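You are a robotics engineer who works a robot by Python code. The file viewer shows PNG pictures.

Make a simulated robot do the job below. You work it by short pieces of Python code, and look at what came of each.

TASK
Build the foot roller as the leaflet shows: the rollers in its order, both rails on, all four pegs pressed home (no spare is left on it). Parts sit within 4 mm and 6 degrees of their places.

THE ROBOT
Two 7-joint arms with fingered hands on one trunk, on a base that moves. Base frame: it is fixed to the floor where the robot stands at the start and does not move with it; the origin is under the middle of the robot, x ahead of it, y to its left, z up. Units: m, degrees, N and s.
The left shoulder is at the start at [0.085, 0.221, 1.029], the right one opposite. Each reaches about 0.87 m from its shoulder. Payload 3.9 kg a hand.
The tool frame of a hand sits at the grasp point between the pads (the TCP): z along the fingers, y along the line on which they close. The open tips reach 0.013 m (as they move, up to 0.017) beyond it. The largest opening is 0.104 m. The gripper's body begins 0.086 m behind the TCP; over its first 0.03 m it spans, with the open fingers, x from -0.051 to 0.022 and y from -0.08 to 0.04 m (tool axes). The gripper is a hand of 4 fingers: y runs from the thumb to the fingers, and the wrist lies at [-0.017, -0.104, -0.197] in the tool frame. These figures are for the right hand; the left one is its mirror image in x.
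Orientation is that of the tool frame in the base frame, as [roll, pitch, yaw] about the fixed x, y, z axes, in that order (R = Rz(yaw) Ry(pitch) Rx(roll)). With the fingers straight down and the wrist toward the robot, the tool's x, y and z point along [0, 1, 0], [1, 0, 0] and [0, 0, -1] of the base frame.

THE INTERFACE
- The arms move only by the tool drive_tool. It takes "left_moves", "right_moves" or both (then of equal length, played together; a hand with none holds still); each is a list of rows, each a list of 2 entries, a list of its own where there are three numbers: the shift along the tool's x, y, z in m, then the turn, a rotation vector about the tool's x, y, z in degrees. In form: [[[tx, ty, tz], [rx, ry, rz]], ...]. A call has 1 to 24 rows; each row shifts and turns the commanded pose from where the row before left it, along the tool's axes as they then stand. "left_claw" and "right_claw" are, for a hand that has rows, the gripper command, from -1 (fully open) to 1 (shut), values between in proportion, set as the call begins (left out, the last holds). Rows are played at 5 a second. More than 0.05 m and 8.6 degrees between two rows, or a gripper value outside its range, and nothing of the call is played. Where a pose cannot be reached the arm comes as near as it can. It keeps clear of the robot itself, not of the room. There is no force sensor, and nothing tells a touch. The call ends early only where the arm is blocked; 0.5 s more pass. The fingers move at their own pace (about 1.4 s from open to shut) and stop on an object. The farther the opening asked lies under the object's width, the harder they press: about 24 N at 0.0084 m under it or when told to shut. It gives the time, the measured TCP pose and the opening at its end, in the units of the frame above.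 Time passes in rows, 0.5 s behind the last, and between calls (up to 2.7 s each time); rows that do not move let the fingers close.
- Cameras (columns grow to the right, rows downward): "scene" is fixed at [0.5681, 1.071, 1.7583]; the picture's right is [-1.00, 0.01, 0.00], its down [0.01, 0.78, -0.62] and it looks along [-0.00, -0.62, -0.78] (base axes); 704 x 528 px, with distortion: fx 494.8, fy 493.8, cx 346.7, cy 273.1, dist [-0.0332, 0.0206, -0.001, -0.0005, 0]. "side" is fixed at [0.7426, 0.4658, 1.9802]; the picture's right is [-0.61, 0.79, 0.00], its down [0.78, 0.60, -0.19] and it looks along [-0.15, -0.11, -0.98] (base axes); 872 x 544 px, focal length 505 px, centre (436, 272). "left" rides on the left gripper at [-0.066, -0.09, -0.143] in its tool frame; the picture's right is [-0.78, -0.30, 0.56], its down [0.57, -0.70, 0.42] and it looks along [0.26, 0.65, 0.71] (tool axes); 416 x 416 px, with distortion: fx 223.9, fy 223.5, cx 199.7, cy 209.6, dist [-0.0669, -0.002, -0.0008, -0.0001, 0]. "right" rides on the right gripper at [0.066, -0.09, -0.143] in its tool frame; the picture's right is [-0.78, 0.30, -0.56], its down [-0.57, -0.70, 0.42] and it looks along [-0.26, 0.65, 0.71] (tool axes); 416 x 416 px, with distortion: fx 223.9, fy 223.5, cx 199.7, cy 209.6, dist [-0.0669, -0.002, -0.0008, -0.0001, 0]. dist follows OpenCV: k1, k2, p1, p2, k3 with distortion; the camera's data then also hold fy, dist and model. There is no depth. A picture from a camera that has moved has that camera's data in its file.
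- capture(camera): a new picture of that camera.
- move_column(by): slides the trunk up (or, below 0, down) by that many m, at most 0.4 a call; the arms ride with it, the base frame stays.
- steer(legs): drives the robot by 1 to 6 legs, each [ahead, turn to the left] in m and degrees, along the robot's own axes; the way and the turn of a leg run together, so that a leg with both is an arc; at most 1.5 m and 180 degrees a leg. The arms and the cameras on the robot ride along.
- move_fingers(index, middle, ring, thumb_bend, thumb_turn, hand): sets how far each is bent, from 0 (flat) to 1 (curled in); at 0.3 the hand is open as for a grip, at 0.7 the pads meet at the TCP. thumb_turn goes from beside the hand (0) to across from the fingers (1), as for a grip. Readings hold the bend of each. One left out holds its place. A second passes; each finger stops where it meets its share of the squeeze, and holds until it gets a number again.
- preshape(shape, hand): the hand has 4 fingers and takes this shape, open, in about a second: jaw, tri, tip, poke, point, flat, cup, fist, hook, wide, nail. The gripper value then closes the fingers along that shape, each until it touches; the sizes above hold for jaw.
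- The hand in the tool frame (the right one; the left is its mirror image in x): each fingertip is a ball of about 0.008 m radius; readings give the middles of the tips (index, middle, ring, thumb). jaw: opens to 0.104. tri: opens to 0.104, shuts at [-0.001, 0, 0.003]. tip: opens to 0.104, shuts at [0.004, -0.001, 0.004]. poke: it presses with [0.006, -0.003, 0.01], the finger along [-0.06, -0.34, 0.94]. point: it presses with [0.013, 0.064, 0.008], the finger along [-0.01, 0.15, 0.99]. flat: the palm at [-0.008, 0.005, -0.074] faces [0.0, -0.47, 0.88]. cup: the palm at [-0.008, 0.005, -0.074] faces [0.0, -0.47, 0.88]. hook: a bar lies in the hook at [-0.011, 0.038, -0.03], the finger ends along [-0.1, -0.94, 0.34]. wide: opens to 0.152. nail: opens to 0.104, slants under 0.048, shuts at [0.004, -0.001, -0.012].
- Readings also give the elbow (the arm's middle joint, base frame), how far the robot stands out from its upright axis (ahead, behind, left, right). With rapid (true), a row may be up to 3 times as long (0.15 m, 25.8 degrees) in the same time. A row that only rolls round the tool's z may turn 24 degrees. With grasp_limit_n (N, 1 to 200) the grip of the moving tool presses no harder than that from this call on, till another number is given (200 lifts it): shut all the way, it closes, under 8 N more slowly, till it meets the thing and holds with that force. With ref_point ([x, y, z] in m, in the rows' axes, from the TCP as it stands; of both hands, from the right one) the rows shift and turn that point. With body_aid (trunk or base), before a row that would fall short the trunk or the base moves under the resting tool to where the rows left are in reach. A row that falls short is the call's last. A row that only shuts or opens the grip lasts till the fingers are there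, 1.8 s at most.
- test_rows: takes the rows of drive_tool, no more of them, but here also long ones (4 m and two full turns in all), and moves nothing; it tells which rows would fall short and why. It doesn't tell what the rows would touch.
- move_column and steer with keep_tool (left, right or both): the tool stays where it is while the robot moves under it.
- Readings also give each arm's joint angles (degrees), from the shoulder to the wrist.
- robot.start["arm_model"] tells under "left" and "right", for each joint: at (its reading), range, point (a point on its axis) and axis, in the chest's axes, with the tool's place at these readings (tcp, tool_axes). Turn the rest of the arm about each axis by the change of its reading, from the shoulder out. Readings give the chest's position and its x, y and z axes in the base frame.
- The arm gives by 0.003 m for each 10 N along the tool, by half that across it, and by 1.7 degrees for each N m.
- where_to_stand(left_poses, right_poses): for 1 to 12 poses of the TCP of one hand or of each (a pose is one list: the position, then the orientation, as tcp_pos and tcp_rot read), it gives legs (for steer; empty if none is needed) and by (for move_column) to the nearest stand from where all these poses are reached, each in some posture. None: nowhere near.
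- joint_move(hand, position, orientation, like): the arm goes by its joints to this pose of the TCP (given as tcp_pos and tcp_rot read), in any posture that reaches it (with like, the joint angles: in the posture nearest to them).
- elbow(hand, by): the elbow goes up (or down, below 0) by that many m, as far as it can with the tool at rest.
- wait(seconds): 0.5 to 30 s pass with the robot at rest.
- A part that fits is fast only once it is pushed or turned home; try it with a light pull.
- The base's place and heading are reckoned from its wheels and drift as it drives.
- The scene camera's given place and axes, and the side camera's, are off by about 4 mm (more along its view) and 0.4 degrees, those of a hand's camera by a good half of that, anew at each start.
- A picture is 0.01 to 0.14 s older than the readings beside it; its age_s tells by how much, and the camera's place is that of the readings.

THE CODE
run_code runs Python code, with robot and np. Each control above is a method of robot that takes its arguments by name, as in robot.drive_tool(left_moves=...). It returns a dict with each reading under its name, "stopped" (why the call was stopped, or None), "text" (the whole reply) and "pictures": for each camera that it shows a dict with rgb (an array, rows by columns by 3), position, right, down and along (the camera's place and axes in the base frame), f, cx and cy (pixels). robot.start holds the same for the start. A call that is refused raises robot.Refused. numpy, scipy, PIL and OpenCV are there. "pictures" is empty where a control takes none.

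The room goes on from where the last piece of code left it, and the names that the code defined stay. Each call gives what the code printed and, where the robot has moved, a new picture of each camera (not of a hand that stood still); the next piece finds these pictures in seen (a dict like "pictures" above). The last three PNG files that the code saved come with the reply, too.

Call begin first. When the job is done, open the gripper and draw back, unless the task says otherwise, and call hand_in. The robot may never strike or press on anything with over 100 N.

Request:
begin()

```text
The code runs in /workdir/runs/start0.
time: 0.0
left_tcp_pos: [0.5213, 0.2104, 1.0046]
left_tcp_rot: [180.0, 0.1, 90.1]
left_finger_gap: 0.1039
left_shape: jaw
left_bend: [0.3, 0.3, 0.3, 0.3, 0.98]
left_fingertips: [[-0.0116, 0.0593, 0.0027], [0.0103, 0.0595, 0.0039], [0.0349, 0.0599, 0.0001], [0.0002, -0.0599, 0.0007]]
left_joint angles: [48.2, 63.6, -14.3, 129.7, 64.9, -105.9, 55.4]
left_elbow: [0.2561, 0.4469, 0.9793]
right_tcp_pos: [0.5423, -0.1674, 1.0137]
right_tcp_rot: [-180.0, 0.0, 90.0]
right_finger_gap: 0.1038
right_shape: jaw
right_bend: [0.3, 0.3, 0.3, 0.3, 0.98]
right_fingertips: [[0.0115, 0.0594, 0.0029], [-0.0112, 0.0597, 0.0036], [-0.0349, 0.0588, 0.0], [0.0001, -0.0598, 0.0014]]
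right_joint angles: [68.5, 70.0, -30.5, 105.3, -107.8, 95.4, -136.4]
right_elbow: [0.2733, -0.4462, 1.0577]
trunk travel left (down, up): [-0.475, 0.465]
robot x, y, heading: [-0.0025, -0.0015, -0.1]
stands out: [0.619, 0.235, 0.528, 0.521]
chest position: [0.0015, 0.0005, 1.0226]
chest axes: [[1.0, 0.0, -0.0002], [0.0, 1.0, 0.0], [0.0002, 0.0, 1.0]]
at 0 s; pictures: scene, right, left, side
```

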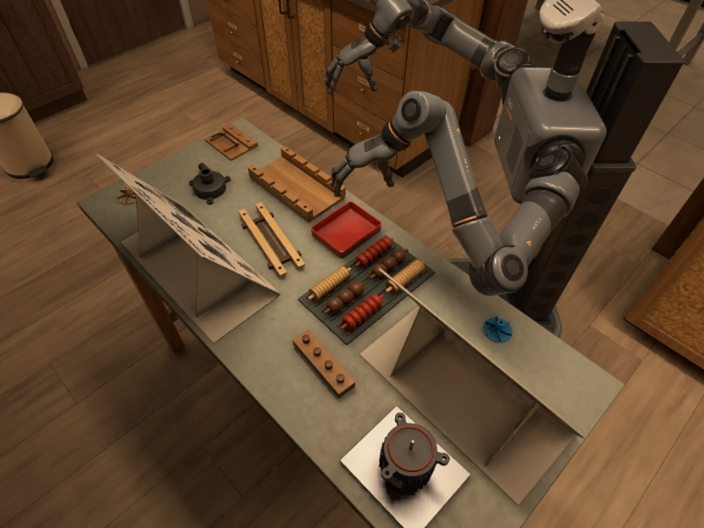

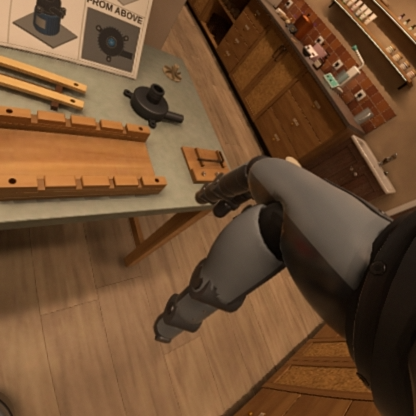

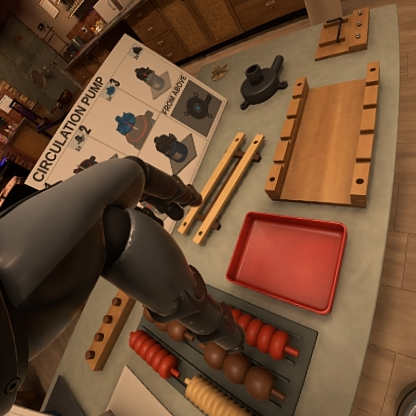

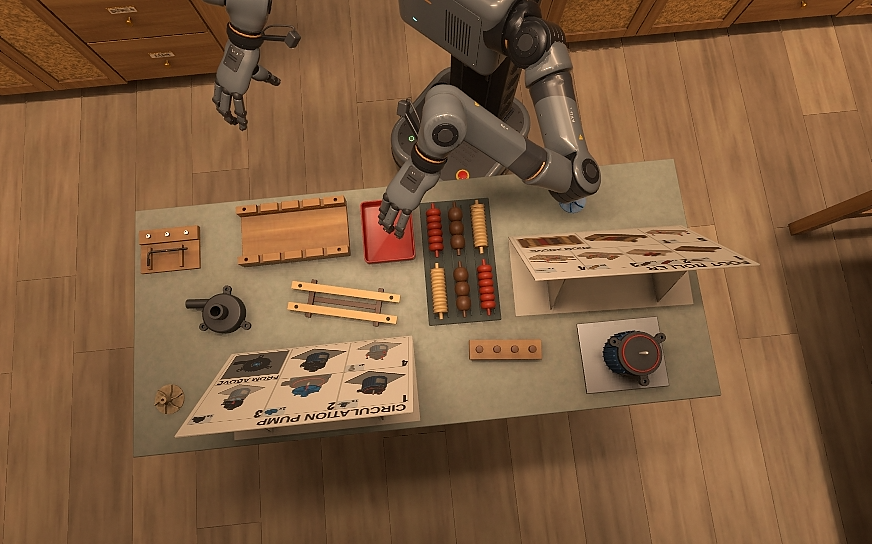

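```python
import numpy as np, cv2, os
from PIL import Image
print(os.getcwd())
st=robot.start
print(st.keys())
for k,v in st['pictures'].items():
    print(k,{a:(b if a!='rgb' else b.shape) for a,b in v.items()})
print(st['arm_model'])
def crop(img,x0,y0,x1,y1,s,name,rot=0):
    im=Image.fromarray(img[y0:y1,x0:x1]).resize((int((x1-x0)*s),int((y1-y0)*s)),Image.LANCZOS)
    if rot: im=im.rotate(rot,expand=True)
    im.save(name)
P=st['pictures']
crop(P['side']['rgb'],490,200,780,330,5,'a.png',180)
crop(P['side']['rgb'],220,180,560,370,4,'b.png')
crop(P['scene']['rgb'],220,120,460,400,4,'c.png')
```

```text
/workdir/runs/start0
dict_keys(['stopped', 'text', 'time', 'left_tcp_pos', 'left_tcp_rot', 'left_finger_gap', 'left_shape', 'left_bend', 'left_fingertips', 'left_joint angles', 'left_elbow', 'right_tcp_pos', 'right_tcp_rot', 'right_finger_gap', 'right_shape', 'right_bend', 'right_fingertips', 'right_joint angles', 'right_elbow', 'trunk travel left (down, up)', 'robot x, y, heading', 'stands out', 'chest position', 'chest axes', 'pictures', 'arm_model'])
scene {'position': array([0.5681, 1.071 , 1.7583]), 'right': array([-1.    ,  0.0073,  0.    ]), 'down': array([ 0.0057,  0.7821, -0.6231]), 'along': array([-0.0046, -0.6231, -0.7821]), 'f': 494.8, 'cx': 346.7, 'cy': 273.1, 'fy': 493.8, 'dist': array([-0.0332,  0.0206, -0.001 , -0.0005,  0.    ]), 'model': 'radial', 'age_s': 0.045, 'rgb': (528, 704, 3)}
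right {'position': array([ 0.4511, -0.1013,  1.1581]), 'right': array([ 0.2976, -0.7757,  0.5565]), 'down': array([-0.7007, -0.5734, -0.4246]), 'along': array([ 0.6484, -0.2636, -0.7142]), 'f': 223.9, 'cx': 199.7, 'cy': 209.6, 'fy': 223.5, 'dist': array([-0.0669, -0.002 , -0.0008, -0.0001,  0.    ]), 'model': 'radial', 'age_s': 0.052, 'rgb': (416, 416, 3)}
left {'position': array([0.431 , 0.1446, 1.1473]), 'right': array([-0.2953, -0.7763, -0.5569]), 'down': array([-0.7016,  0.5719, -0.4252]), 'along': array([ 0.6486,  0.2651, -0.7134]), 'f': 223.9, 'cx': 199.7, 'cy': 209.6, 'fy': 223.5, 'dist': array([-0.0669, -0.002 , -0.0008, -0.0001,  0.    ]), 'model': 'radial', 'age_s': 0.054, 'rgb': (416, 416, 3)}
side {'position': array([0.7426, 0.4658, 1.9802]), 'right': array([-0.6104,  0.7921,  0.    ]), 'down': array([ 0.7781,  0.5997, -0.1868]), 'along': array([-0.1479, -0.114 , -0.9824]), 'f': 504.6, 'cx': 436.0, 'cy': 272.0, 'age_s': 0.048, 'rgb': (544, 872, 3)}
{'left': {'at': [48.17, 63.62, -14.31, 129.74, 64.93, -105.92, 55.39], 'range': [[-66.0, 170.0], [-23.0, 147.0], [-147.0, 147.0], [2.0, 144.0], [-164.0, 164.0], [-115.0, 115.0], [-172.0, 172.0]], 'point': [[0.0698, 0.1535, 0.0001], [0.0851, 0.221, 0.0066], [0.1297, 0.2929, -0.0129], [0.2569, 0.4503, -0.0427], [0.313, 0.3765, 0.0219], [0.4163, 0.228, 0.1793], [0.4494, 0.228, 0.1354]], 'axis': [[0.0001, -0.9553, -0.2955], [0.6667, -0.2202, 0.712], [-0.5136, -0.8281, 0.2248], [0.3585, -0.4452, -0.8205], [-0.271, 0.7915, -0.5478], [-0.6572, -0.568, -0.4955], [-0.602, 0.0, 0.7985]], 'slides': [False, False, False, False, False, False, False], 'tcp': [0.5208, 0.2112, -0.0172], 'tool_axes': [[0.0, 1.0, 0.0], [1.0, 0.0, 0.0002], [0.0002, 0.0, -1.0]]}, 'right': {'at': [68.53, 70.03, -30.49, 105.27, -107.79, 95.38, -136.41],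 'range': [[-66.0, 170.0], [-23.0, 147.0], [-147.0, 147.0], [2.0, 144.0], [-164.0, 164.0], [-115.0, 115.0], [-172.0, 172.0]], 'point': [[0.0698, -0.1535, 0.0001], [0.0889, -0.2192, 0.0125], [0.1377, -0.2909, 0.0146], [0.2721, -0.4438, 0.0355], [0.3503, -0.3889, 0.0959], [0.4367, -0.1852, 0.1883], [0.4698, -0.1851, 0.1444]], 'axis': [[-0.0001, -0.9553, 0.2955], [-0.3659, -0.275, -0.8891], [0.5621, -0.8267, 0.0244], [-0.4536, -0.2834, 0.845], [0.5192, 0.6865, 0.509], [-0.5511, 0.7242, -0.4146], [0.6017, 0.0007, -0.7987]], 'slides': [False, False, False, False, False, False, False], 'tcp': [0.5411, -0.1682, -0.0082], 'tool_axes': [[-0.0006, 1.0, 0.0004], [1.0, 0.0006, -0.0001], [-0.0001, 0.0004, -1.0]]}}
at 0 s; pictures: a.png, b.png, c.png
```

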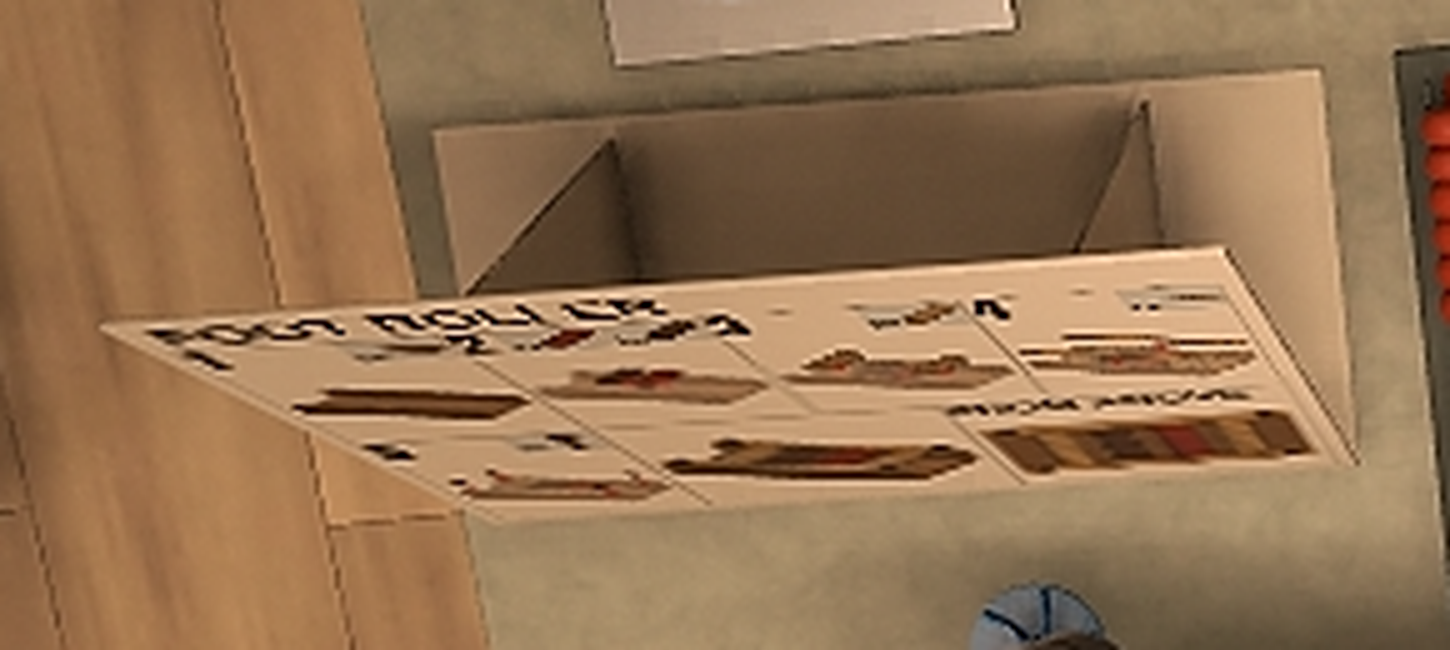

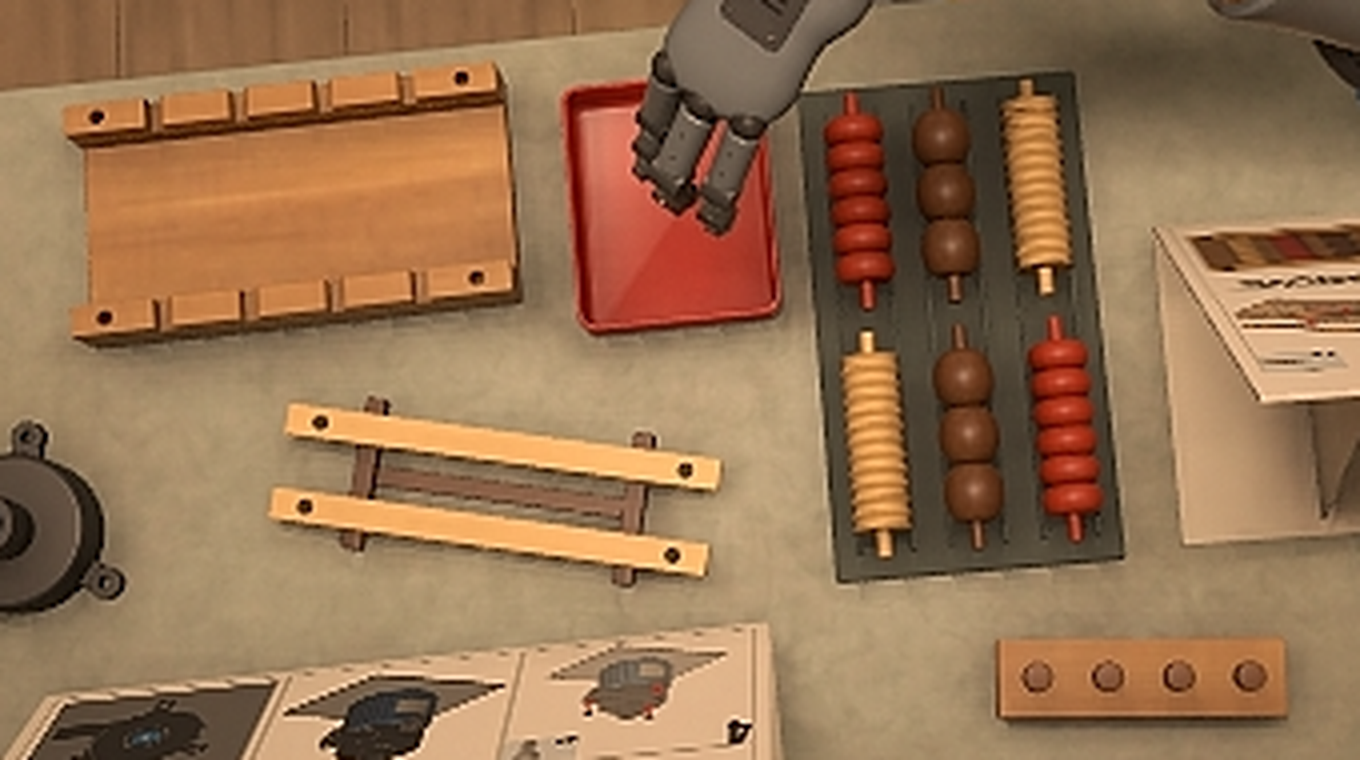

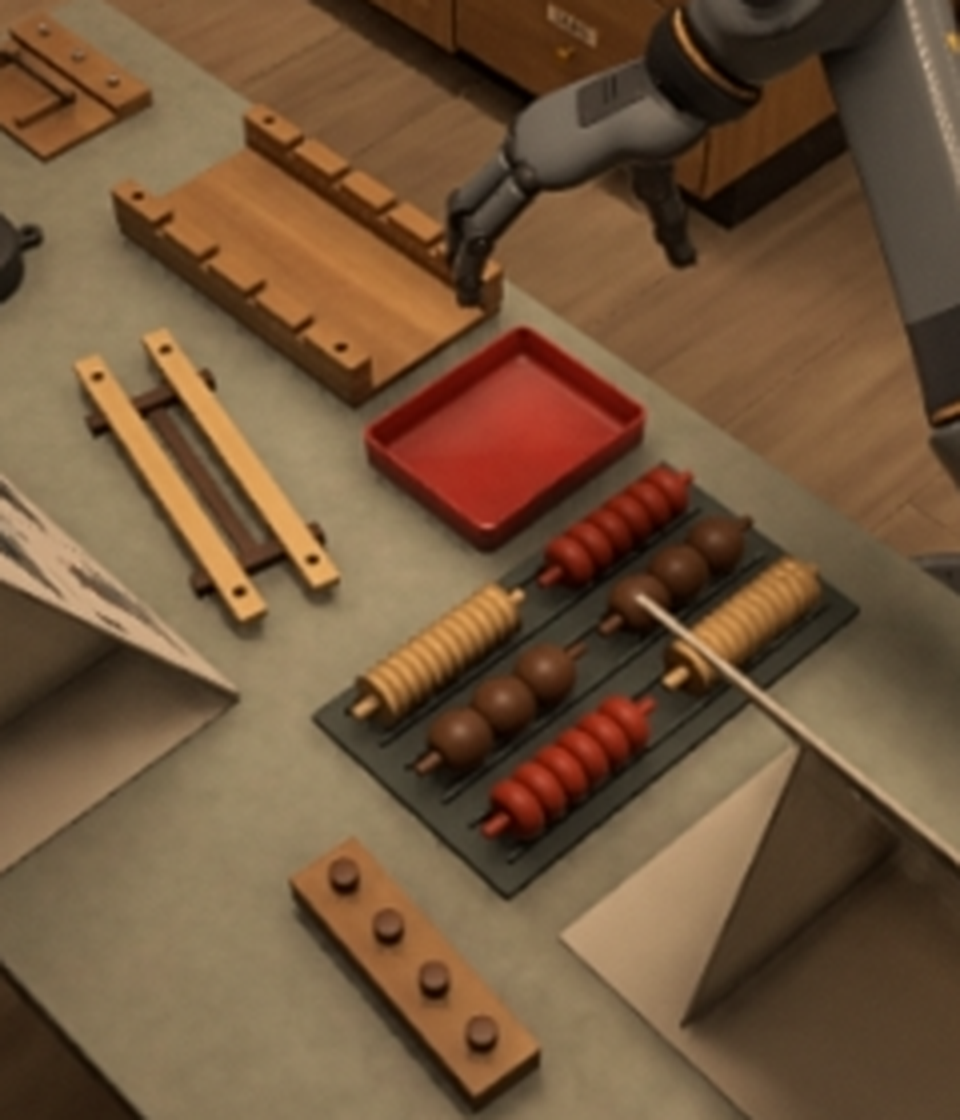

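```python
from scipy.spatial.transform import Rotation as Rot
def Kd(c):
    K=np.array([[c['f'],0,c['cx']],[0,c.get('fy',c['f']),c['cy']],[0,0,1.]])
    return K,np.array(c.get('dist',np.zeros(5)),float)
def Rc(c):
    M=np.array([c['right'],c['down'],c['along']],float).T
    u,s,vt=np.linalg.svd(M); return u@vt
def ray(c,uv):
    K,d=Kd(c)
    p=cv2.undistortPointsIter(np.array([[uv]],float),K,d,None,None,(cv2.TERM_CRITERIA_COUNT|cv2.TERM_CRITERIA_EPS,50,1e-9))[0,0]
    v=Rc(c)@np.array([p[0],p[1],1.]); return np.array(c['position'],float),v/np.linalg.norm(v)
def proj(c,X):
    K,d=Kd(c); X=np.atleast_2d(np.array(X,float))
    Y=(X-np.array(c['position']))@Rc(c)
    return cv2.projectPoints(Y,np.zeros(3),np.zeros(3),K,d)[0][:,0,:]
def onz(c,uv,z):
    o,v=ray(c,uv); return o+v*(z-o[2])/v[2]
def tri(obs):
    A=np.zeros((3,3));b=np.zeros(3);rs=[]
    for c,uv in obs:
        o,v=ray(c,uv);M=np.eye(3)-np.outer(v,v);A+=M;b+=M@o;rs.append((o,M))
    X=np.linalg.solve(A,b)
    return X,[float(np.linalg.norm(M@(X-o))) for o,M in rs]
np.set_printoptions(precision=4,suppress=True,linewidth=150)
def B(u,v): return (220+u/4-0.375,180+v/4-0.375)
def C(u,v): return (220+u/4-0.375,120+v/4-0.375)
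pts={'fh1':(B(96,117),C(269,121)),'fh2':(B(104,317),C(137,196)),'fh4':(B(476,277),C(341,347)),
'r1a':(B(320,422),C(165,349)),'r1b':(B(685,469),C(312,559)),'r2a':(B(305,506),C(97,376)),'r2b':(B(672,554),C(239,592)),
'p1':(B(1037,677),C(343,873)),'p2':(B(1108,677),C(388,925)),'p3':(B(1179,677),C(433,977)),'p4':(B(1249,676),C(481,1031)),
'mat1':(B(838,581),C(314,719)),'mat2':(B(1124,558),C(509,896)),'mat3':(B(1073,72),C(859,608)),
'tab1':((135,211),(243,118)),'tab2':((134,456),(78,203)),'tab3':((674,159),(624,384)),
'leafT1':((760,264),(583,437)),'leafT2':((535,280),(380,269))}
for k,(a,b) in pts.items():
    print(k,*tri([(P['side'],a),(P['scene'],b)]))
```

```text
fh1 [ 0.7307 -0.1078  0.8582] [0.0029284627129410063, 0.00292846271294093]
fh2 [ 0.8173 -0.0253  0.8573] [0.0034455543126804735, 0.003445554312680194]
fh4 [0.6686 0.1264 0.8552] [0.0020850551542062894, 0.002085055154206216]
r1a [0.7886 0.1033 0.8323] [0.002739171495076225, 0.002739171495076369]
r1b [0.6808 0.2861 0.8293] [0.0021143922460452945, 0.0021143922460454653]
r2a [0.8311 0.128  0.8318] [0.0029447813595595866, 0.002944781359559402]
r2b [0.7237 0.3106 0.8276] [0.0023143092284172006, 0.002314309228417541]
p1 [0.6519 0.5165 0.8393] [0.0010654318815565078, 0.0010654318815567173]
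p2 [0.6272 0.5479 0.838 ] [0.00069046407769304, 0.0006904640776931282]
p3 [0.6029 0.5793 0.8387] [0.0006122755686468295, 0.0006122755686470819]
p4 [0.5782 0.61   0.838 ] [0.0003649256851996586, 0.00036492568519971846]
mat1 [0.6761 0.3938 0.8105] [0.0013003164653349474, 0.0013003164653349432]
mat2 [0.5636 0.5165 0.8134] [4.3130675801119616e-05, 4.3130675801072426e-05]
mat3 [0.3478 0.3188 0.8185] [0.0010441491219214227, 0.001044149121921506]
tab1 [ 0.8938 -0.3338  0.8142] [0.0029993205325329953, 0.002999320532532876]
tab2 [1.3087 0.0534 0.8038] [0.004788977894810524, 0.004788977894810766]
tab3 [-0.0131  0.6209  0.8157] [0.0002560300375271023, 0.0002560300375269635]
leafT1 [0.2308 0.8232 1.0709] [0.0007314253715286498, 0.0007314253715285506]
leafT2 [0.5052 0.5127 1.0683] [0.0010397084724708971, 0.001039708472470703]
at 0 s; pictures: none, as the robot has not moved
```

```python
TH=np.radians(43.5)
U=np.array([np.cos(TH),np.sin(TH),0]);V=np.array([-np.sin(TH),np.cos(TH),0]);Z=np.array([0,0,1.])
T=np.array([U,V,Z]).T
def tb(X): return np.array(X)@T
def bt(u,v,z): return T@np.array([u,v,z],float)
S0=P['side'];C0=P['scene']
for k,(a,b) in pts.items(): print(k,tb(tri([(S0,a),(C0,b)])[0]))
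print('cab',[tb(onz(C0,p,0)) for p in [(217,62),(400,175),(490,140),(625,323),(704,375)]])
print('cab side',[tb(onz(S0,p,0)) for p in [(0,97),(220,72),(560,45),(872,15),(790,230)]])
print('base',[tb(onz(S0,p,0.15)) for p in [(390,140),(530,130),(460,198)]])
print('leaf base',[tb(onz(S0,p,0.812)) for p in [(509,237),(680,226),(516,316),(693,304)]])
print('pump leaf top',tb(tri([(S0,(412,421)),(C0,(226,269))])[0]),tb(tri([(S0,(175,436)),(C0,(96,154))])[0]))
print('pump leaf bot',[tb(onz(S0,p,0.812)) for p in [(412,336),(233,352),(421,420)]])
print('impeller',tb(tri([(S0,(572,204)),(C0,(498,329))])[0]))
print('motor',tb(tri([(S0,(641,353)),(C0,(411,449))])[0]))
def ortho(c,u0,u1,v0,v1,z,s=1000):
    # picture: up = +u, left = +v
    us=np.arange(u1,u0,-1/s);vs=np.arange(v1,v0,-1/s)
    vv,uu=np.meshgrid(vs,us)
    X=np.stack([uu,vv,np.full_like(uu,z)],-1).reshape(-1,3)@T.T
    p=proj(c,X).astype(np.float32).reshape(len(us),len(vs),2)
    return cv2.remap(c['rgb'],p[...,0],p[...,1],cv2.INTER_CUBIC)
Image.fromarray(ortho(S0,0.3,1.1,-0.9,0.5,0.82)).save('a.png')
# leaflet rectified
def quad(c,X00,X10,X01,w,h):
    a,b=np.meshgrid(np.linspace(0,1,w),np.linspace(0,1,h))
    X=X00+a[...,None]*(X10-X00)+b[...,None]*(X01-X00)
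    p=proj(c,X.reshape(-1,3)).astype(np.float32).reshape(h,w,2)
    return cv2.remap(c['rgb'],p[...,0],p[...,1],cv2.INTER_CUBIC)
LT=tri([(S0,(760,264)),(C0,(583,437))])[0];RT=tri([(S0,(535,280)),(C0,(380,269))])[0];LB=onz(S0,(680,226),0.812)
Image.fromarray(quad(S0,LT,RT,LB,1200,800)).save('b.png')
```

```text
fh1 [ 0.4559 -0.5812  0.8582]
fh2 [ 0.5754 -0.5809  0.8573]
fh4 [ 0.572  -0.3686  0.8552]
r1a [ 0.6431 -0.4679  0.8323]
r1b [ 0.6908 -0.2611  0.8293]
r2a [ 0.6909 -0.4792  0.8318]
r2b [ 0.7388 -0.2729  0.8276]
p1 [ 0.8284 -0.0741  0.8393]
p2 [ 0.8321 -0.0343  0.838 ]
p3 [0.8361 0.0052 0.8387]
p4 [0.8394 0.0444 0.838 ]
mat1 [ 0.7615 -0.1797  0.8105]
mat2 [ 0.7643 -0.0133  0.8134]
mat3 [ 0.4718 -0.0082  0.8185]
tab1 [ 0.4186 -0.8574  0.8142]
tab2 [ 0.9861 -0.8621  0.8038]
tab3 [0.4179 0.4594 0.8157]
leafT1 [0.7341 0.4383 1.0709]
leafT2 [0.7194 0.0241 1.0683]
cab [array([-0.4765, -2.6016,  0.    ]), array([-0.5012, -0.9126,  0.    ]), array([-1.1109, -0.759 ,  0.    ]), array([-0.4842,  0.3917,  0.    ]), array([-0.4801,  0.7273,  0.    ])]
cab side [array([-0.464 , -1.9115,  0.    ]), array([-0.4857, -0.9729,  0.    ]), array([-0.4637,  0.5075,  0.    ]), array([-0.4686,  1.902 ,  0.    ]), array([0.4594, 1.3123, 0.    ])]
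base [array([-0.0244, -0.262 ,  0.15  ]), array([-0.0101,  0.2848,  0.15  ]), array([ 0.2379, -0.0177,  0.15  ])]
leaf base [array([0.5716, 0.0316, 0.812 ]), array([0.5866, 0.443 , 0.812 ]), array([0.7607, 0.0233, 0.812 ]), array([0.7751, 0.437 , 0.812 ])]
pump leaf top [ 0.9263 -0.2133  1.03  ] [ 0.9318 -0.636   1.0702]
pump leaf bot [array([ 0.7818, -0.2208,  0.812 ]), array([ 0.7761, -0.6316,  0.812 ]), array([ 0.9694, -0.2183,  0.812 ])]
impeller [0.5038 0.1946 0.8204]
motor [0.8721 0.2547 0.917 ]
at 0 s; pictures: a.png, b.png
```

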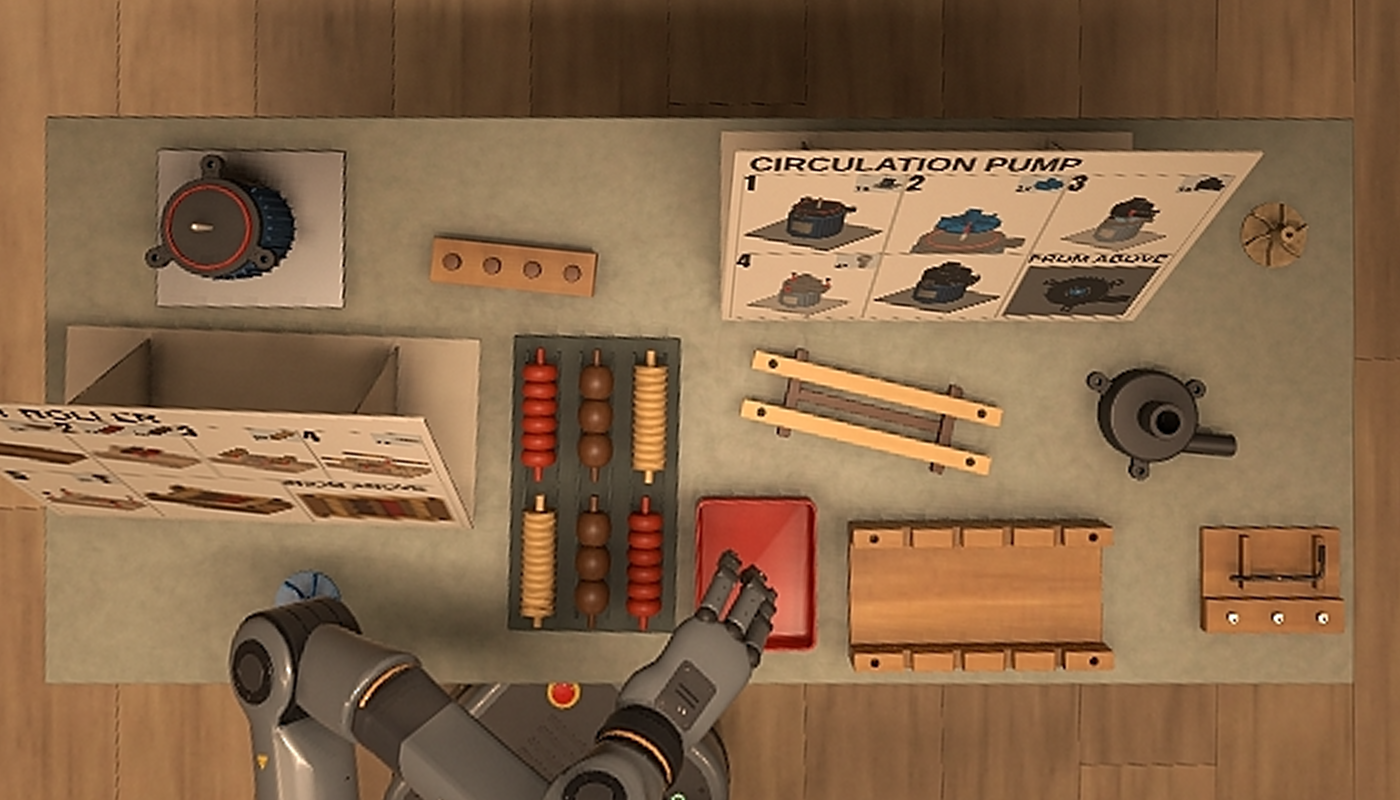

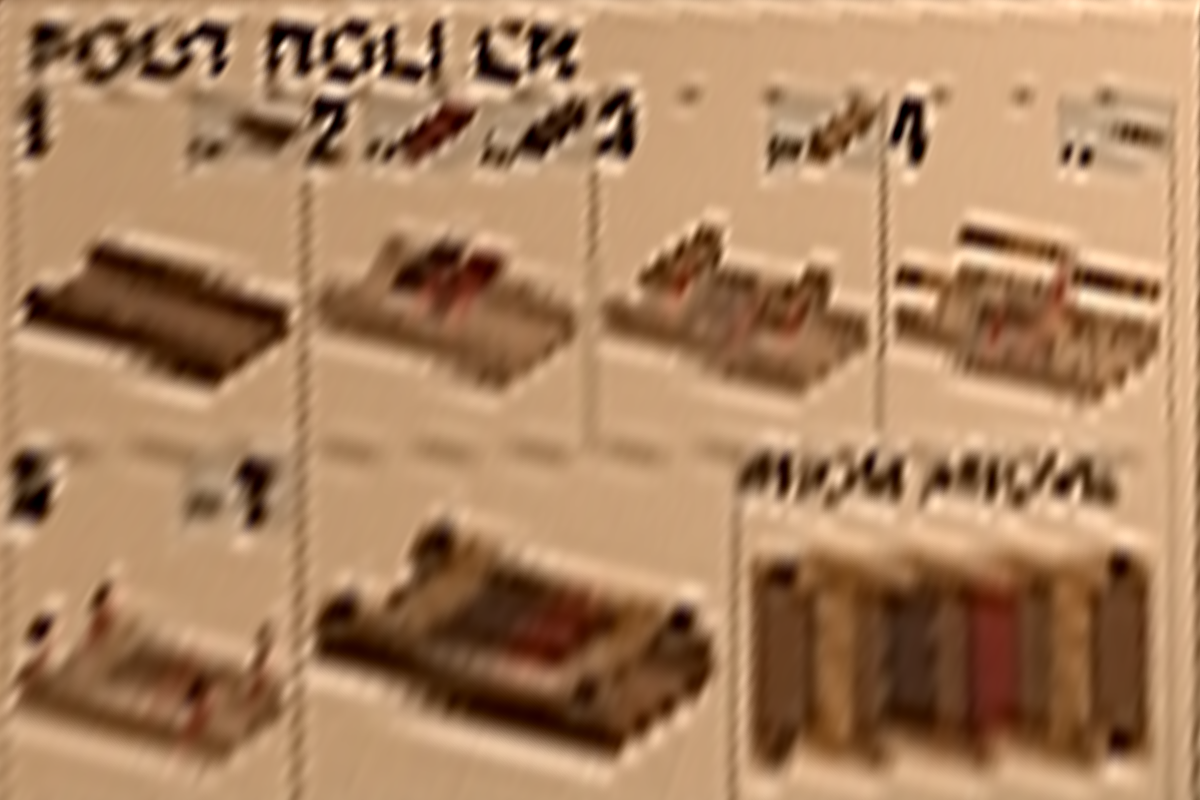

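```python
from scipy.optimize import least_squares
AM=robot.start['arm_model']
def fk(h,q,full=False):
    m=AM[h];R=np.eye(3);t=np.zeros(3);ps=[]
    for i in range(7):
        p=np.array(m['point'][i]);a=np.array(m['axis'][i]);a=a/np.linalg.norm(a)
        ps.append(R@p+t)
        Ri=Rot.from_rotvec(a*np.radians(q[i]-m['at'][i])).as_matrix()
        t=t+R@(p-Ri@p);R=R@Ri
    Rt=np.array(m['tool_axes']).T
    o=(R@np.array(m['tcp'])+t,R@Rt)
    return o+(np.array(ps),) if full else o
def ik(h,p,R,q0,w=0.0005):
    rg=np.array(AM[h]['range'],float);mid=rg.mean(1);hw=(rg[:,1]-rg[:,0])/2
    def f(q):
        a,b=fk(h,q)
        return np.r_[(a-p),0.2*Rot.from_matrix(R.T@b).as_rotvec(),w*((q-mid)/hw)**3]
    s=least_squares(f,np.clip(q0,rg[:,0]+1,rg[:,1]-1),bounds=(rg[:,0],rg[:,1]),x_scale=50,max_nfev=60)
    return s.x,np.linalg.norm(s.fun[:6]),np.min(np.minimum(s.x-rg[:,0],rg[:,1]-s.x))
def Rdown(yaw,tilt=0):
    # tool y heading 'yaw' deg (0 = +u / ahead, 90 = left), fingers down; tilt>0 leans the fingers toward tool +y
    a=np.radians(yaw);y=np.array([np.cos(a),np.sin(a),0]);z=np.array([0,0,-1.]);x=np.cross(y,z)
    return np.array([x,y,z]).T@Rot.from_euler('x',-tilt,degrees=True).as_matrix()
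need=[((0.54,-0.04,0.83),90),((0.685,-0.15,0.83),90),((0.515,-0.40,0.85),90),((0.515,-0.55,0.85),90),((0.715,-0.376,0.83),-13),((0.455,-0.475,0.86),0),((0.575,-0.475,0.86),0),((0.84,0.044,0.84),65),((0.455,-0.58,0.87),30),((0.452,-0.37,0.87),30)]
for u0,v0,zc in [(0.1,-0.15,1.1),(0.15,-0.15,1.1),(0.15,-0.2,1.1),(0.15,-0.15,1.2),(0.1,-0.05,1.15),(0.05,-0.3,1.15)]:
    print(u0,v0,zc)
    for p,yw in need:
        q,e,mg=ik('right',np.array(p)-[u0,v0,zc],Rdown(yw),np.array(AM['right']['at']))
        el=fk('right',q,True)[2][3]+[u0,v0,zc]
        print('  ',p,yw,np.round(q),round(e,4),round(mg),el)
```

```text
0.1 -0.15 1.1
   (0.54, -0.04, 0.83) 90 [ 109.   38. -113.  105.  -90.   15. -172.] 0.0491 0 [ 0.4582 -0.4151  1.2245]
   (0.685, -0.15, 0.83) 90 [ 120.   22. -143.   71. -152.  -44.  -96.] 0.0 4 [ 0.4504 -0.332   1.2498]
   (0.515, -0.4, 0.85) 90 [ 122.   84. -147.  131. -125.   13. -172.] 0.1284 0 [ 0.3106 -0.5967  1.2528]
   (0.515, -0.55, 0.85) 90 [ -42.  147.   -0.   92. -164.  -65. -129.] 0.0123 0 [ 0.3027 -0.5494  1.2822]
   (0.715, -0.376, 0.83) -13 [  65.   71.  -68.   97. -124.   62. -117.] 0.0 40 [ 0.3676 -0.5985  1.1076]
   (0.455, -0.475, 0.86) 0 [  40.  138.  -65.  143. -104.   20. -136.] 0.0 1 [ 0.1122 -0.5916  1.2811]
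   (0.575, -0.475, 0.86) 0 [  11.  111.  -24.  120. -102.   37. -140.] 0.0 24 [ 0.1991 -0.646   1.1971]
   (0.84, 0.044, 0.84) 65 [  93.   11.  -97.   42.  -90.   26. -172.] 0.0985 0 [ 0.475  -0.3084  1.1121]
   (0.455, -0.58, 0.87) 30 [   6.  147.  -44.  124. -161.  -29.  -93.] 0.0 0 [ 0.1757 -0.5475  1.3327]
   (0.452, -0.37, 0.87) 30 [  29.  129.  -48.  144.  -83.   17. -172.] 0.0017 0 [ 0.1561 -0.612   1.2654]
0.15 -0.15 1.1
   (0.54, -0.04, 0.83) 90 [ 107.   39. -110.  110.  -90.   18. -172.] 0.0327 0 [ 0.5082 -0.4234  1.22  ]
   (0.685, -0.15, 0.83) 90 [ 126.   25. -143.   85. -149.  -38. -100.] 0.0 4 [ 0.485  -0.3405  1.2804]
   (0.515, -0.4, 0.85) 90 [ 124.   85. -147.  139. -123.   22. -172.] 0.1282 0 [ 0.3528 -0.6     1.254 ]
   (0.515, -0.55, 0.85) 90 [ -32.  147.  -12.  102. -164.  -62. -133.] 0.0096 0 [ 0.3295 -0.5474  1.3012]
   (0.715, -0.376, 0.83) -13 [  72.   79.  -78.  109. -124.   60. -108.] 0.0 35 [ 0.3963 -0.612   1.1415]
   (0.455, -0.475, 0.86) 0 [  25.  147.  -64.  144.  -85.    4. -156.] 0.0228 0 [ 0.1715 -0.5553  1.3207]
   (0.575, -0.475, 0.86) 0 [  24.  125.  -42.  130. -102.   27. -134.] 0.0 14 [ 0.2212 -0.6212  1.2522]
   (0.84, 0.044, 0.84) 65 [  93.   15.  -95.   50.  -90.   30. -172.] 0.0764 0 [ 0.5279 -0.3238  1.119 ]
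   (0.455, -0.58, 0.87) 30 [  18.  147.  -60.  128. -164.  -32.  -99.] 0.0133 0 [ 0.1904 -0.5528  1.3265]
   (0.452, -0.37, 0.87) 30 [  13.  131.  -35.  144.  -78.   17. -172.] 0.0391 0 [ 0.2244 -0.6001  1.282 ]
0.15 -0.2 1.1
   (0.54, -0.04, 0.83) 90 [ 103.   32. -103.  103.  -90.   24. -172.] 0.03 0 [ 0.5212 -0.4444  1.1914]
   (0.685, -0.15, 0.83) 90 [ 126.   19. -141.   81. -147.  -37.  -95.] 0.0 6 [ 0.484  -0.3572  1.273 ]
   (0.515, -0.4, 0.85) 90 [ 127.   80. -147.  138. -118.   16. -172.] 0.1026 0 [ 0.3696 -0.6316  1.2698]
   (0.515, -0.55, 0.85) 90 [ -28.  147.   -9.  110. -164.  -56. -129.] 0.0134 0 [ 0.3208 -0.5941  1.3092]
   (0.715, -0.376, 0.83) -13 [  72.   71.  -76.  109. -126.   67. -103.] 0.0 35 [ 0.4264 -0.641   1.1281]
   (0.455, -0.475, 0.86) 0 [  10.  147.  -39.  144.  -89.    7. -137.] 0.0391 0 [ 0.2178 -0.5957  1.3342]
   (0.575, -0.475, 0.86) 0 [   3.  119.  -14.  133. -110.   37. -120.] 0.0 11 [ 0.2467 -0.6785  1.2366]
   (0.84, 0.044, 0.84) 65 [  93.    7.  -94.   42.  -90.   30. -172.] 0.0812 0 [ 0.5193 -0.3355  1.1084]
   (0.455, -0.58, 0.87) 30 [  20.  147.  -57.  136. -164.  -25.  -97.] 0.022 0 [ 0.1847 -0.6026  1.3257]
   (0.452, -0.37, 0.87) 30 [ -66.  102.   55.  144.  -99.   39. -158.] 0.0212 0 [ 0.2041 -0.7018  1.1809]
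0.15 -0.15 1.2
   (0.54, -0.04, 0.83) 90 [ 105.   26. -124.  100.  -90.    2. -172.] 0.0226 0 [ 0.5233 -0.3642  1.2887]
   (0.685, -0.15, 0.83) 90 [ 111.   20. -142.   77. -147.  -33. -107.] 0.0 5 [ 0.5172 -0.3357  1.306 ]
   (0.515, -0.4, 0.85) 90 [ 104.   74. -147.  110. -164.  -33. -136.] 0.0569 0 [ 0.4114 -0.584   1.3099]
   (0.515, -0.55, 0.85) 90 [ -59.  146.    7.   95. -164.  -53. -138.] 0.0 0 [ 0.3765 -0.5617  1.3416]
   (0.715, -0.376, 0.83) -13 [  61.   70.  -79.  103. -137.   55. -102.] 0.0 27 [ 0.4131 -0.6008  1.1877]
   (0.455, -0.475, 0.86) 0 [  88.  134. -131.  144. -146.   27. -125.] 0.0 0 [ 0.1301 -0.6284  1.2834]
   (0.575, -0.475, 0.86) 0 [  -2.  104.  -25.  125. -129.   33. -122.] 0.0 19 [ 0.2454 -0.6571  1.2564]
   (0.84, 0.044, 0.84) 65 [  87.    8. -103.   42.  -90.   20. -172.] 0.0799 0 [ 0.5199 -0.3015  1.1731]
   (0.455, -0.58, 0.87) 30 [ -11.  136.  -45.  120. -139.  -25. -129.] 0.0 11 [ 0.26   -0.5917  1.3868]
   (0.452, -0.37, 0.87) 30 [ -20.  118.  -11.  144. -137.   20. -124.] 0.0078 0 [ 0.2566 -0.6347  1.3194]
0.1 -0.05 1.15
   (0.54, -0.04, 0.83) 90 [ 125.   28. -139.  102. -140.  -22. -113.] 0.0 8 [ 0.436  -0.2523  1.3301]
   (0.685, -0.15, 0.83) 90 [ 112.   31. -145.   72. -155.  -46. -106.] 0.0 2 [ 0.4623 -0.2903  1.2727]
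   (0.515, -0.4, 0.85) 90 [ -50.  147.    9.   98. -164.  -53. -129.] 0.0134 0 [ 0.3177 -0.4513  1.3159]
   (0.515, -0.55, 0.85) 90 [ -66.  147.    7.   70. -164.  -72. -137.] 0.0066 0 [ 0.3345 -0.465   1.274 ]
   (0.715, -0.376, 0.83) -13 [  49.   77.  -59.   91. -123.   50. -130.] 0.0 41 [ 0.3228 -0.5258  1.131 ]
   (0.455, -0.475, 0.86) 0 [   2.  140.  -47.  127. -119.   -4. -119.] 0.0 7 [ 0.1857 -0.4769  1.3568]
   (0.575, -0.475, 0.86) 0 [  30.  113.  -61.  108.  -84.   20. -168.] 0.0 4 [ 0.1916 -0.547   1.247 ]
   (0.84, 0.044, 0.84) 65 [  90.   22. -105.   53.  -90.   20. -172.] 0.0945 0 [ 0.481  -0.2654  1.1636]
   (0.455, -0.58, 0.87) 30 [ -20.  137.  -36.   99. -150.  -41. -110.] 0.0 10 [ 0.2301 -0.4865  1.3364]
   (0.452, -0.37, 0.87) 30 [  -8.  145.  -27.  134. -134.  -12. -115.] 0.0 2 [ 0.2174 -0.4514  1.3742]
0.05 -0.3 1.15
   (0.54, -0.04, 0.83) 90 [  99.   11. -106.   73.  -90.   19. -172.] 0.0637 0 [ 0.4221 -0.4479  1.1915]
   (0.685, -0.15, 0.83) 90 [ 103.   19. -122.   71.  -90.    3. -172.] 0.1078 0 [ 0.4256 -0.487   1.2194]
   (0.515, -0.4, 0.85) 90 [ 125.   42. -147.  105. -153.  -30. -113.] 0.0 0 [ 0.3699 -0.5775  1.3424]
   (0.515, -0.55, 0.85) 90 [ 111.   64. -147.   93. -164.  -49. -122.] 0.0458 0 [ 0.3427 -0.6912  1.286 ]
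   (0.715, -0.376, 0.83) -13 [  79.   42.  -85.   75. -125.   61. -104.] 0.0 39 [ 0.4111 -0.6215  1.1478]
   (0.455, -0.475, 0.86) 0 [  42.   87.  -53.  141. -136.   67. -105.] 0.0 3 [ 0.2277 -0.7965  1.1581]
   (0.575, -0.475, 0.86) 0 [  66.   77.  -74.  117. -128.   58. -112.] 0.0 27 [ 0.2957 -0.7638  1.1722]
   (0.84, 0.044, 0.84) 65 [  88.  -11.  -99.   17.  -91.   16. -172.] 0.1654 0 [ 0.382  -0.3665  1.1105]
   (0.455, -0.58, 0.87) 30 [  13.  117.  -40.  129.  -92.   17. -172.] 0.0138 0 [ 0.1399 -0.7884  1.2682]
   (0.452, -0.37, 0.87) 30 [  76.   75.  -84.  135. -129.   51. -118.] 0.0 9 [ 0.313  -0.7499  1.1955]
at 0 s; pictures: none, as the robot has not moved
```

```python
rng=np.random.default_rng(0)
def ikall(h,p,R,n=6,seeds=None):
    out=[]
    sd=seeds or [[68,70,-30,105,72,-95,44],[68,70,-30,105,-108,95,-136],[60,40,-40,90,0,-60,0],[40,60,-20,100,100,-60,60],[60,40,-40,90,-60,60,120]]
    for q0 in sd:
        q,e,mg=ik(h,p,R,np.array(q0,float))
        if e<0.002: out.append((mg,q))
    out.sort(key=lambda a:-a[0]);return out
import time;t0=time.time()
for u0,v0,zc in [(0.05,-0.15,1.1),(0.1,-0.1,1.15),(0.05,-0.3,1.15)]:
    print(u0,v0,zc)
    for p,yw in need:
        o=ikall('right',np.array(p)-[u0,v0,zc],Rdown(yw))
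        if not o: print('  ',p,yw,'none');continue
        mg,q=o[0]
        el=fk('right',q,True)[2][3]+[u0,v0,zc]
        print('  ',p,yw,np.round(q),round(mg),el)
print(time.time()-t0)
```

```text
0.05 -0.15 1.1
   (0.54, -0.04, 0.83) 90 [ 57.  30. -57. 103.  75. -66. -16.] 41 [ 0.3861 -0.4497  0.9819]
   (0.685, -0.15, 0.83) 90 [ 73.  33. -73.  49. -60.  64. 108.] 47 [ 0.4152 -0.4406  1.0564]
   (0.515, -0.4, 0.85) 90 [ 31.  83. -41.  98. -59.  69. 101.] 46 [ 0.2212 -0.6471  1.0762]
   (0.515, -0.55, 0.85) 90 [ 19.  90. -21.  98. 127. -79. -81.] 36 [ 0.1844 -0.6576  1.1019]
   (0.715, -0.376, 0.83) -13 [ 50.  58. -57. 101.  39. -70.  70.] 43 [ 0.3258 -0.5753  1.0262]
   (0.455, -0.475, 0.86) 0 [  30.  128.  -50.  134. -103.   25. -134.] 10 [ 0.1056 -0.6142  1.262 ]
   (0.575, -0.475, 0.86) 0 [  43.  100.  -53.  112. -104.   43. -144.] 28 [ 0.1863 -0.652   1.1605]
   (0.84, 0.044, 0.84) 65 none
   (0.455, -0.58, 0.87) 30 [-29.  63.  34. 107. -87.  70. 141.] 31 [ 0.0383 -0.6331  0.9958]
   (0.452, -0.37, 0.87) 30 [ -7. 137. -19. 136. -47.   5. 159.] 8 [ 0.162  -0.5793  1.3001]
0.1 -0.1 1.15
   (0.54, -0.04, 0.83) 90 [ 60.  44. -72.  95. -87.  49. 143.] 29 [ 0.4271 -0.4582  1.07  ]
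   (0.685, -0.15, 0.83) 90 [ 61.  44. -69.  66. -66.  60. 109.] 55 [ 0.4301 -0.4573  1.0769]
   (0.515, -0.4, 0.85) 90 [ 14.  92. -38. 102. -52.  62.  87.] 42 [ 0.2214 -0.6098  1.149 ]
   (0.515, -0.55, 0.85) 90 [  8.  94. -34.  80. -44.  76.  66.] 39 [ 0.2084 -0.6115  1.1556]
   (0.715, -0.376, 0.83) -13 [  56.   73.  -65.   94. -126.   54. -121.] 38 [ 0.3468 -0.5619  1.1344]
   (0.455, -0.475, 0.86) 0 [  28.  132.  -65.  134. -117.   11. -128.] 10 [ 0.1435 -0.5556  1.3222]
   (0.575, -0.475, 0.86) 0 [  19.  110.  -43.  114. -102.   27. -147.] 25 [ 0.1998 -0.5998  1.236 ]
   (0.84, 0.044, 0.84) 65 none
   (0.455, -0.58, 0.87) 30 [-35.  53.  38. 103. -88.  72. 126.] 31 [ 0.0468 -0.5544  1.019 ]
   (0.452, -0.37, 0.87) 30 [ 18. 128. -62. 141. -45.   1. 133.] 3 [ 0.1646 -0.5658  1.3102]
0.05 -0.3 1.15
   (0.54, -0.04, 0.83) 90 [ 79.   8. -80.  74.  86. -44. -13.] 31 [ 0.4162 -0.4604  1.0959]
   (0.685, -0.15, 0.83) 90 [ 76.   3. -59.  38.  95. -61. -52.] 26 [ 0.4095 -0.4421  1.088 ]
   (0.515, -0.4, 0.85) 90 [ 51.  68. -65. 101. -69.  53. 119.] 43 [ 0.3026 -0.7527  1.1035]
   (0.515, -0.55, 0.85) 90 [ 30.  80. -46.  95. -60.  64.  97.] 49 [ 0.2248 -0.7937  1.1097]
   (0.715, -0.376, 0.83) -13 [ 70.  42. -85.  92.  40. -68.  92.] 47 [ 0.3983 -0.6377  1.1057]
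   (0.455, -0.475, 0.86) 0 [  42.   87.  -54.  141. -136.   67. -105.] 3 [ 0.2277 -0.7965  1.1581]
   (0.575, -0.475, 0.86) 0 [  71.   78.  -80.  117. -127.   56. -110.] 27 [ 0.2999 -0.7602  1.186 ]
   (0.84, 0.044, 0.84) 65 none
   (0.455, -0.58, 0.87) 30 [ -7. 125. -32. 130. -39.   4. 134.] 14 [ 0.151  -0.7708  1.2986]
   (0.452, -0.37, 0.87) 30 [  76.   75.  -84.  135. -129.   51. -118.] 9 [ 0.313  -0.7499  1.1955]
39.85258650779724
at 0 s; pictures: none, as the robot has not moved
```

```python
ST={}
def upd(r):
    global ST
    ST=dict(ST);ST.update({k:v for k,v in r.items() if k not in('pictures','text')})
    if r.get('stopped'): print('STOPPED',r['stopped'])
    return r
upd(robot.start)
r=upd(robot.move_column(by=0.15))
r=upd(robot.steer(legs=[[0,-35.2],[0.255,0],[0,78.7]]))
print(r['text'])
```

```text
time: 9.4
left_tcp_pos: [0.4505, 0.3662, 1.1549]
left_tcp_rot: [-180.0, 0.0, 132.4]
left_finger_gap: 0.1039
left_shape: jaw
left_bend: [0.3, 0.3, 0.3, 0.3, 0.98]
left_fingertips: [[-0.0116, 0.0593, 0.0027], [0.0103, 0.0595, 0.0039], [0.0349, 0.0599, 0.0001], [0.0002, -0.0599, 0.0007]]
left_joint angles: [47.9, 63.4, -14.1, 129.9, 64.7, -106.1, 55.3]
left_elbow: [0.0964, 0.364, 1.1295]
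right_tcp_pos: [0.7217, 0.0999, 1.164]
right_tcp_rot: [-180.0, 0.1, 132.4]
right_finger_gap: 0.1038
right_shape: jaw
right_bend: [0.3, 0.3, 0.3, 0.3, 0.98]
right_fingertips: [[0.0115, 0.0594, 0.0029], [-0.0112, 0.0597, 0.0036], [-0.0348, 0.0595, 0.0001], [0.0001, -0.0598, 0.0014]]
right_joint angles: [68.2, 70.0, -30.3, 105.4, -107.9, 95.3, -136.4]
right_elbow: [0.7076, -0.2845, 1.2054]
trunk travel left (down, up): [-0.626, 0.314]
robot x, y, heading: [0.2076, -0.1404, 42.5]
stands out: [0.619, 0.242, 0.527, 0.522]
chest position: [0.2081, -0.1407, 1.1735]
chest axes: [[0.7385, 0.6743, -0.0001], [-0.6743, 0.7385, 0.0003], [0.0003, -0.0002, 1.0]]
at 9 s; pictures: scene, right, left, side
```

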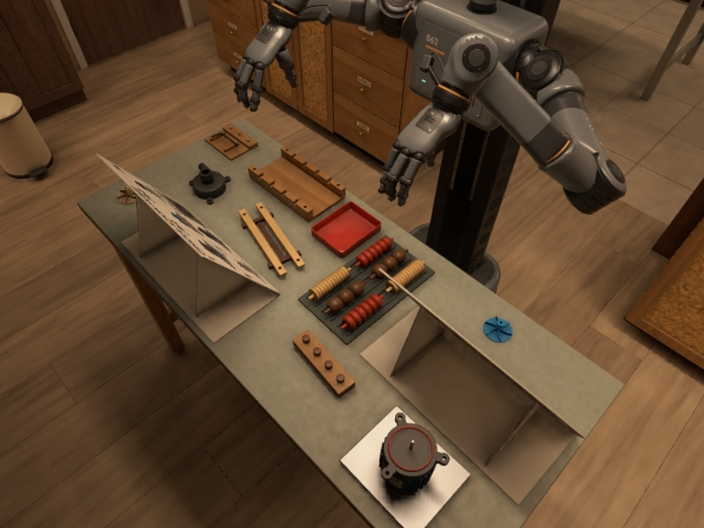

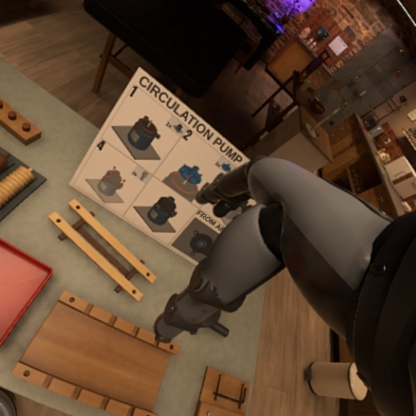

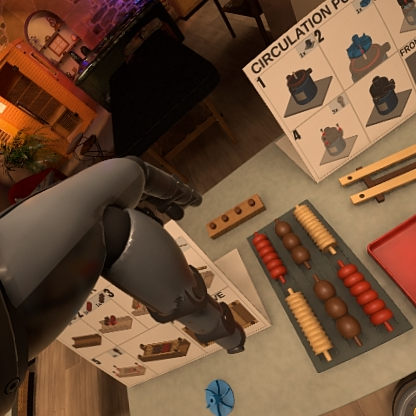

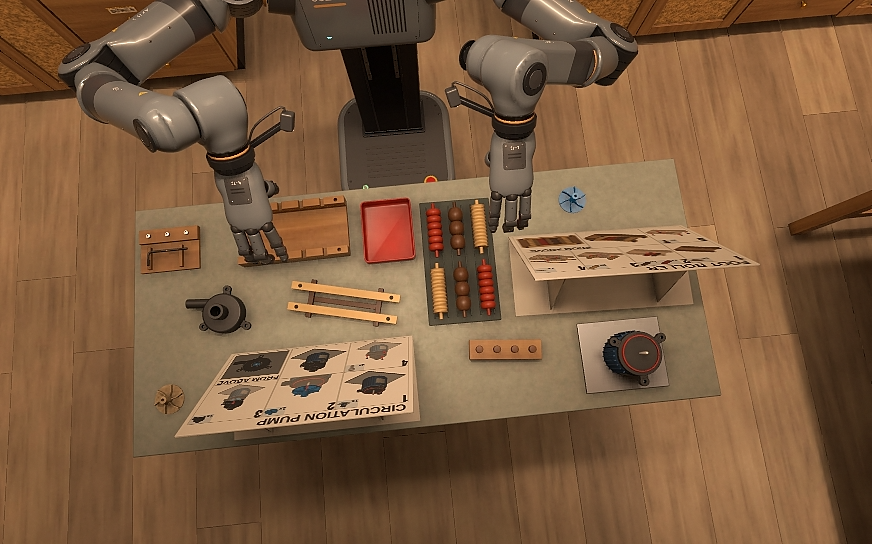

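```python
def pose(h):
    p=np.array(ST[h+'_tcp_pos'],float);R=Rot.from_euler('xyz',ST[h+'_tcp_rot'],degrees=True).as_matrix()
    return T.T@p,T.T@R
def mkrows(p0,R0,p1,R1,step=0.03,astep=7):
    rv=Rot.from_matrix(R0.T@R1).as_rotvec()
    n=int(max(1,np.ceil(np.linalg.norm(p1-p0)/step-1e-9),np.ceil(np.degrees(np.linalg.norm(rv))/astep)))
    rows=[];R=R0
    for i in range(n):
        rows.append([(R.T@(p1-p0)/n).tolist(),np.degrees(rv/n).tolist()])
        R=R@Rot.from_rotvec(rv/n).as_matrix()
    return rows
LAST={}
def drive(h,rows,claw=None,**kw):
    for i in range(0,len(rows),24):
        a={h+'_moves':rows[i:i+24]};a.update(kw)
        if claw is not None: a[h+'_claw']=claw
        r=upd(robot.drive_tool(**a));LAST['r']=r
        if r.get('stopped'): print(r['text'][:600]);break
    return r
def rep(h):
    p,R=pose(h)
    print(h,'p',p,'yaw %.1f'%np.degrees(np.arctan2(R[1,1],R[0,1])),'z',R[:,2],'gap',ST[h+'_finger_gap'],'q',np.round(ST[h+'_joint angles']),'el',tb(ST[h+'_elbow']),'t',ST['time'])
def goto(h,p=None,R=None,step=0.03,astep=7,claw=None,show=True,**kw):
    p0,R0=pose(h)
    p=p0 if p is None else np.array(p,float);R=R0 if R is None else R
    r=drive(h,mkrows(p0,R0,p,R,step,astep),claw,**kw)
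    p1,R1=pose(h)
    if show:
        rep(h);print('   err mm',(p1-p)*1000,'deg',np.degrees(Rot.from_matrix(R1@R.T).as_rotvec()))
    return r
def test(h,wps):
    p0,R0=pose(h);rows=[]
    for p,R in wps:
        p=np.array(p,float);rows+=mkrows(p0,R0,p,R,10,400);p0,R0=p,R
    r=robot.test_rows(**{h+'_moves':rows});print(r['text'] if isinstance(r,dict) else r)
PICS={}
def cap(cam,name=None):
    r=upd(robot.capture(camera=cam));c=dict(r['pictures'][cam])
    c['st']=dict(ST);c['cam']=cam
    if name: PICS[name]=c
    return c
def save(c,name,s=3,box=None,rot=0):
    im=c['rgb'] if isinstance(c,dict) else c
    x0,y0,x1,y1=box or (0,0,im.shape[1],im.shape[0])
    crop(im,x0,y0,x1,y1,s,name,rot)
rep('left');rep('right')
test('left',[((0.45,0.2,1.15),Rdown(25)),((0.45,0.33,1.0),Rdown(35))])
```

```text
left p [ 0.5789 -0.0445  1.1549] yaw -1.1 z [-0.  0. -1.] gap 0.1039 q [  48.   63.  -14.  130.   65. -106.   55.] el [0.3205 0.1977 1.1295] t 9.4
right p [ 0.5923 -0.4243  1.164 ] yaw -1.1 z [-0.     -0.0017 -1.    ] gap 0.1038 q [  68.   70.  -30.  105. -108.   95. -136.] el [ 0.3174 -0.6934  1.2054] t 9.4
every row is in reach
left fingertips at the last pose, as now bent (base frame): [[0.122, 0.605, 0.997], [0.1, 0.61, 0.996], [0.076, 0.615, 1.0], [0.086, 0.491, 0.999]]
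at 9 s; pictures: scene, side
```

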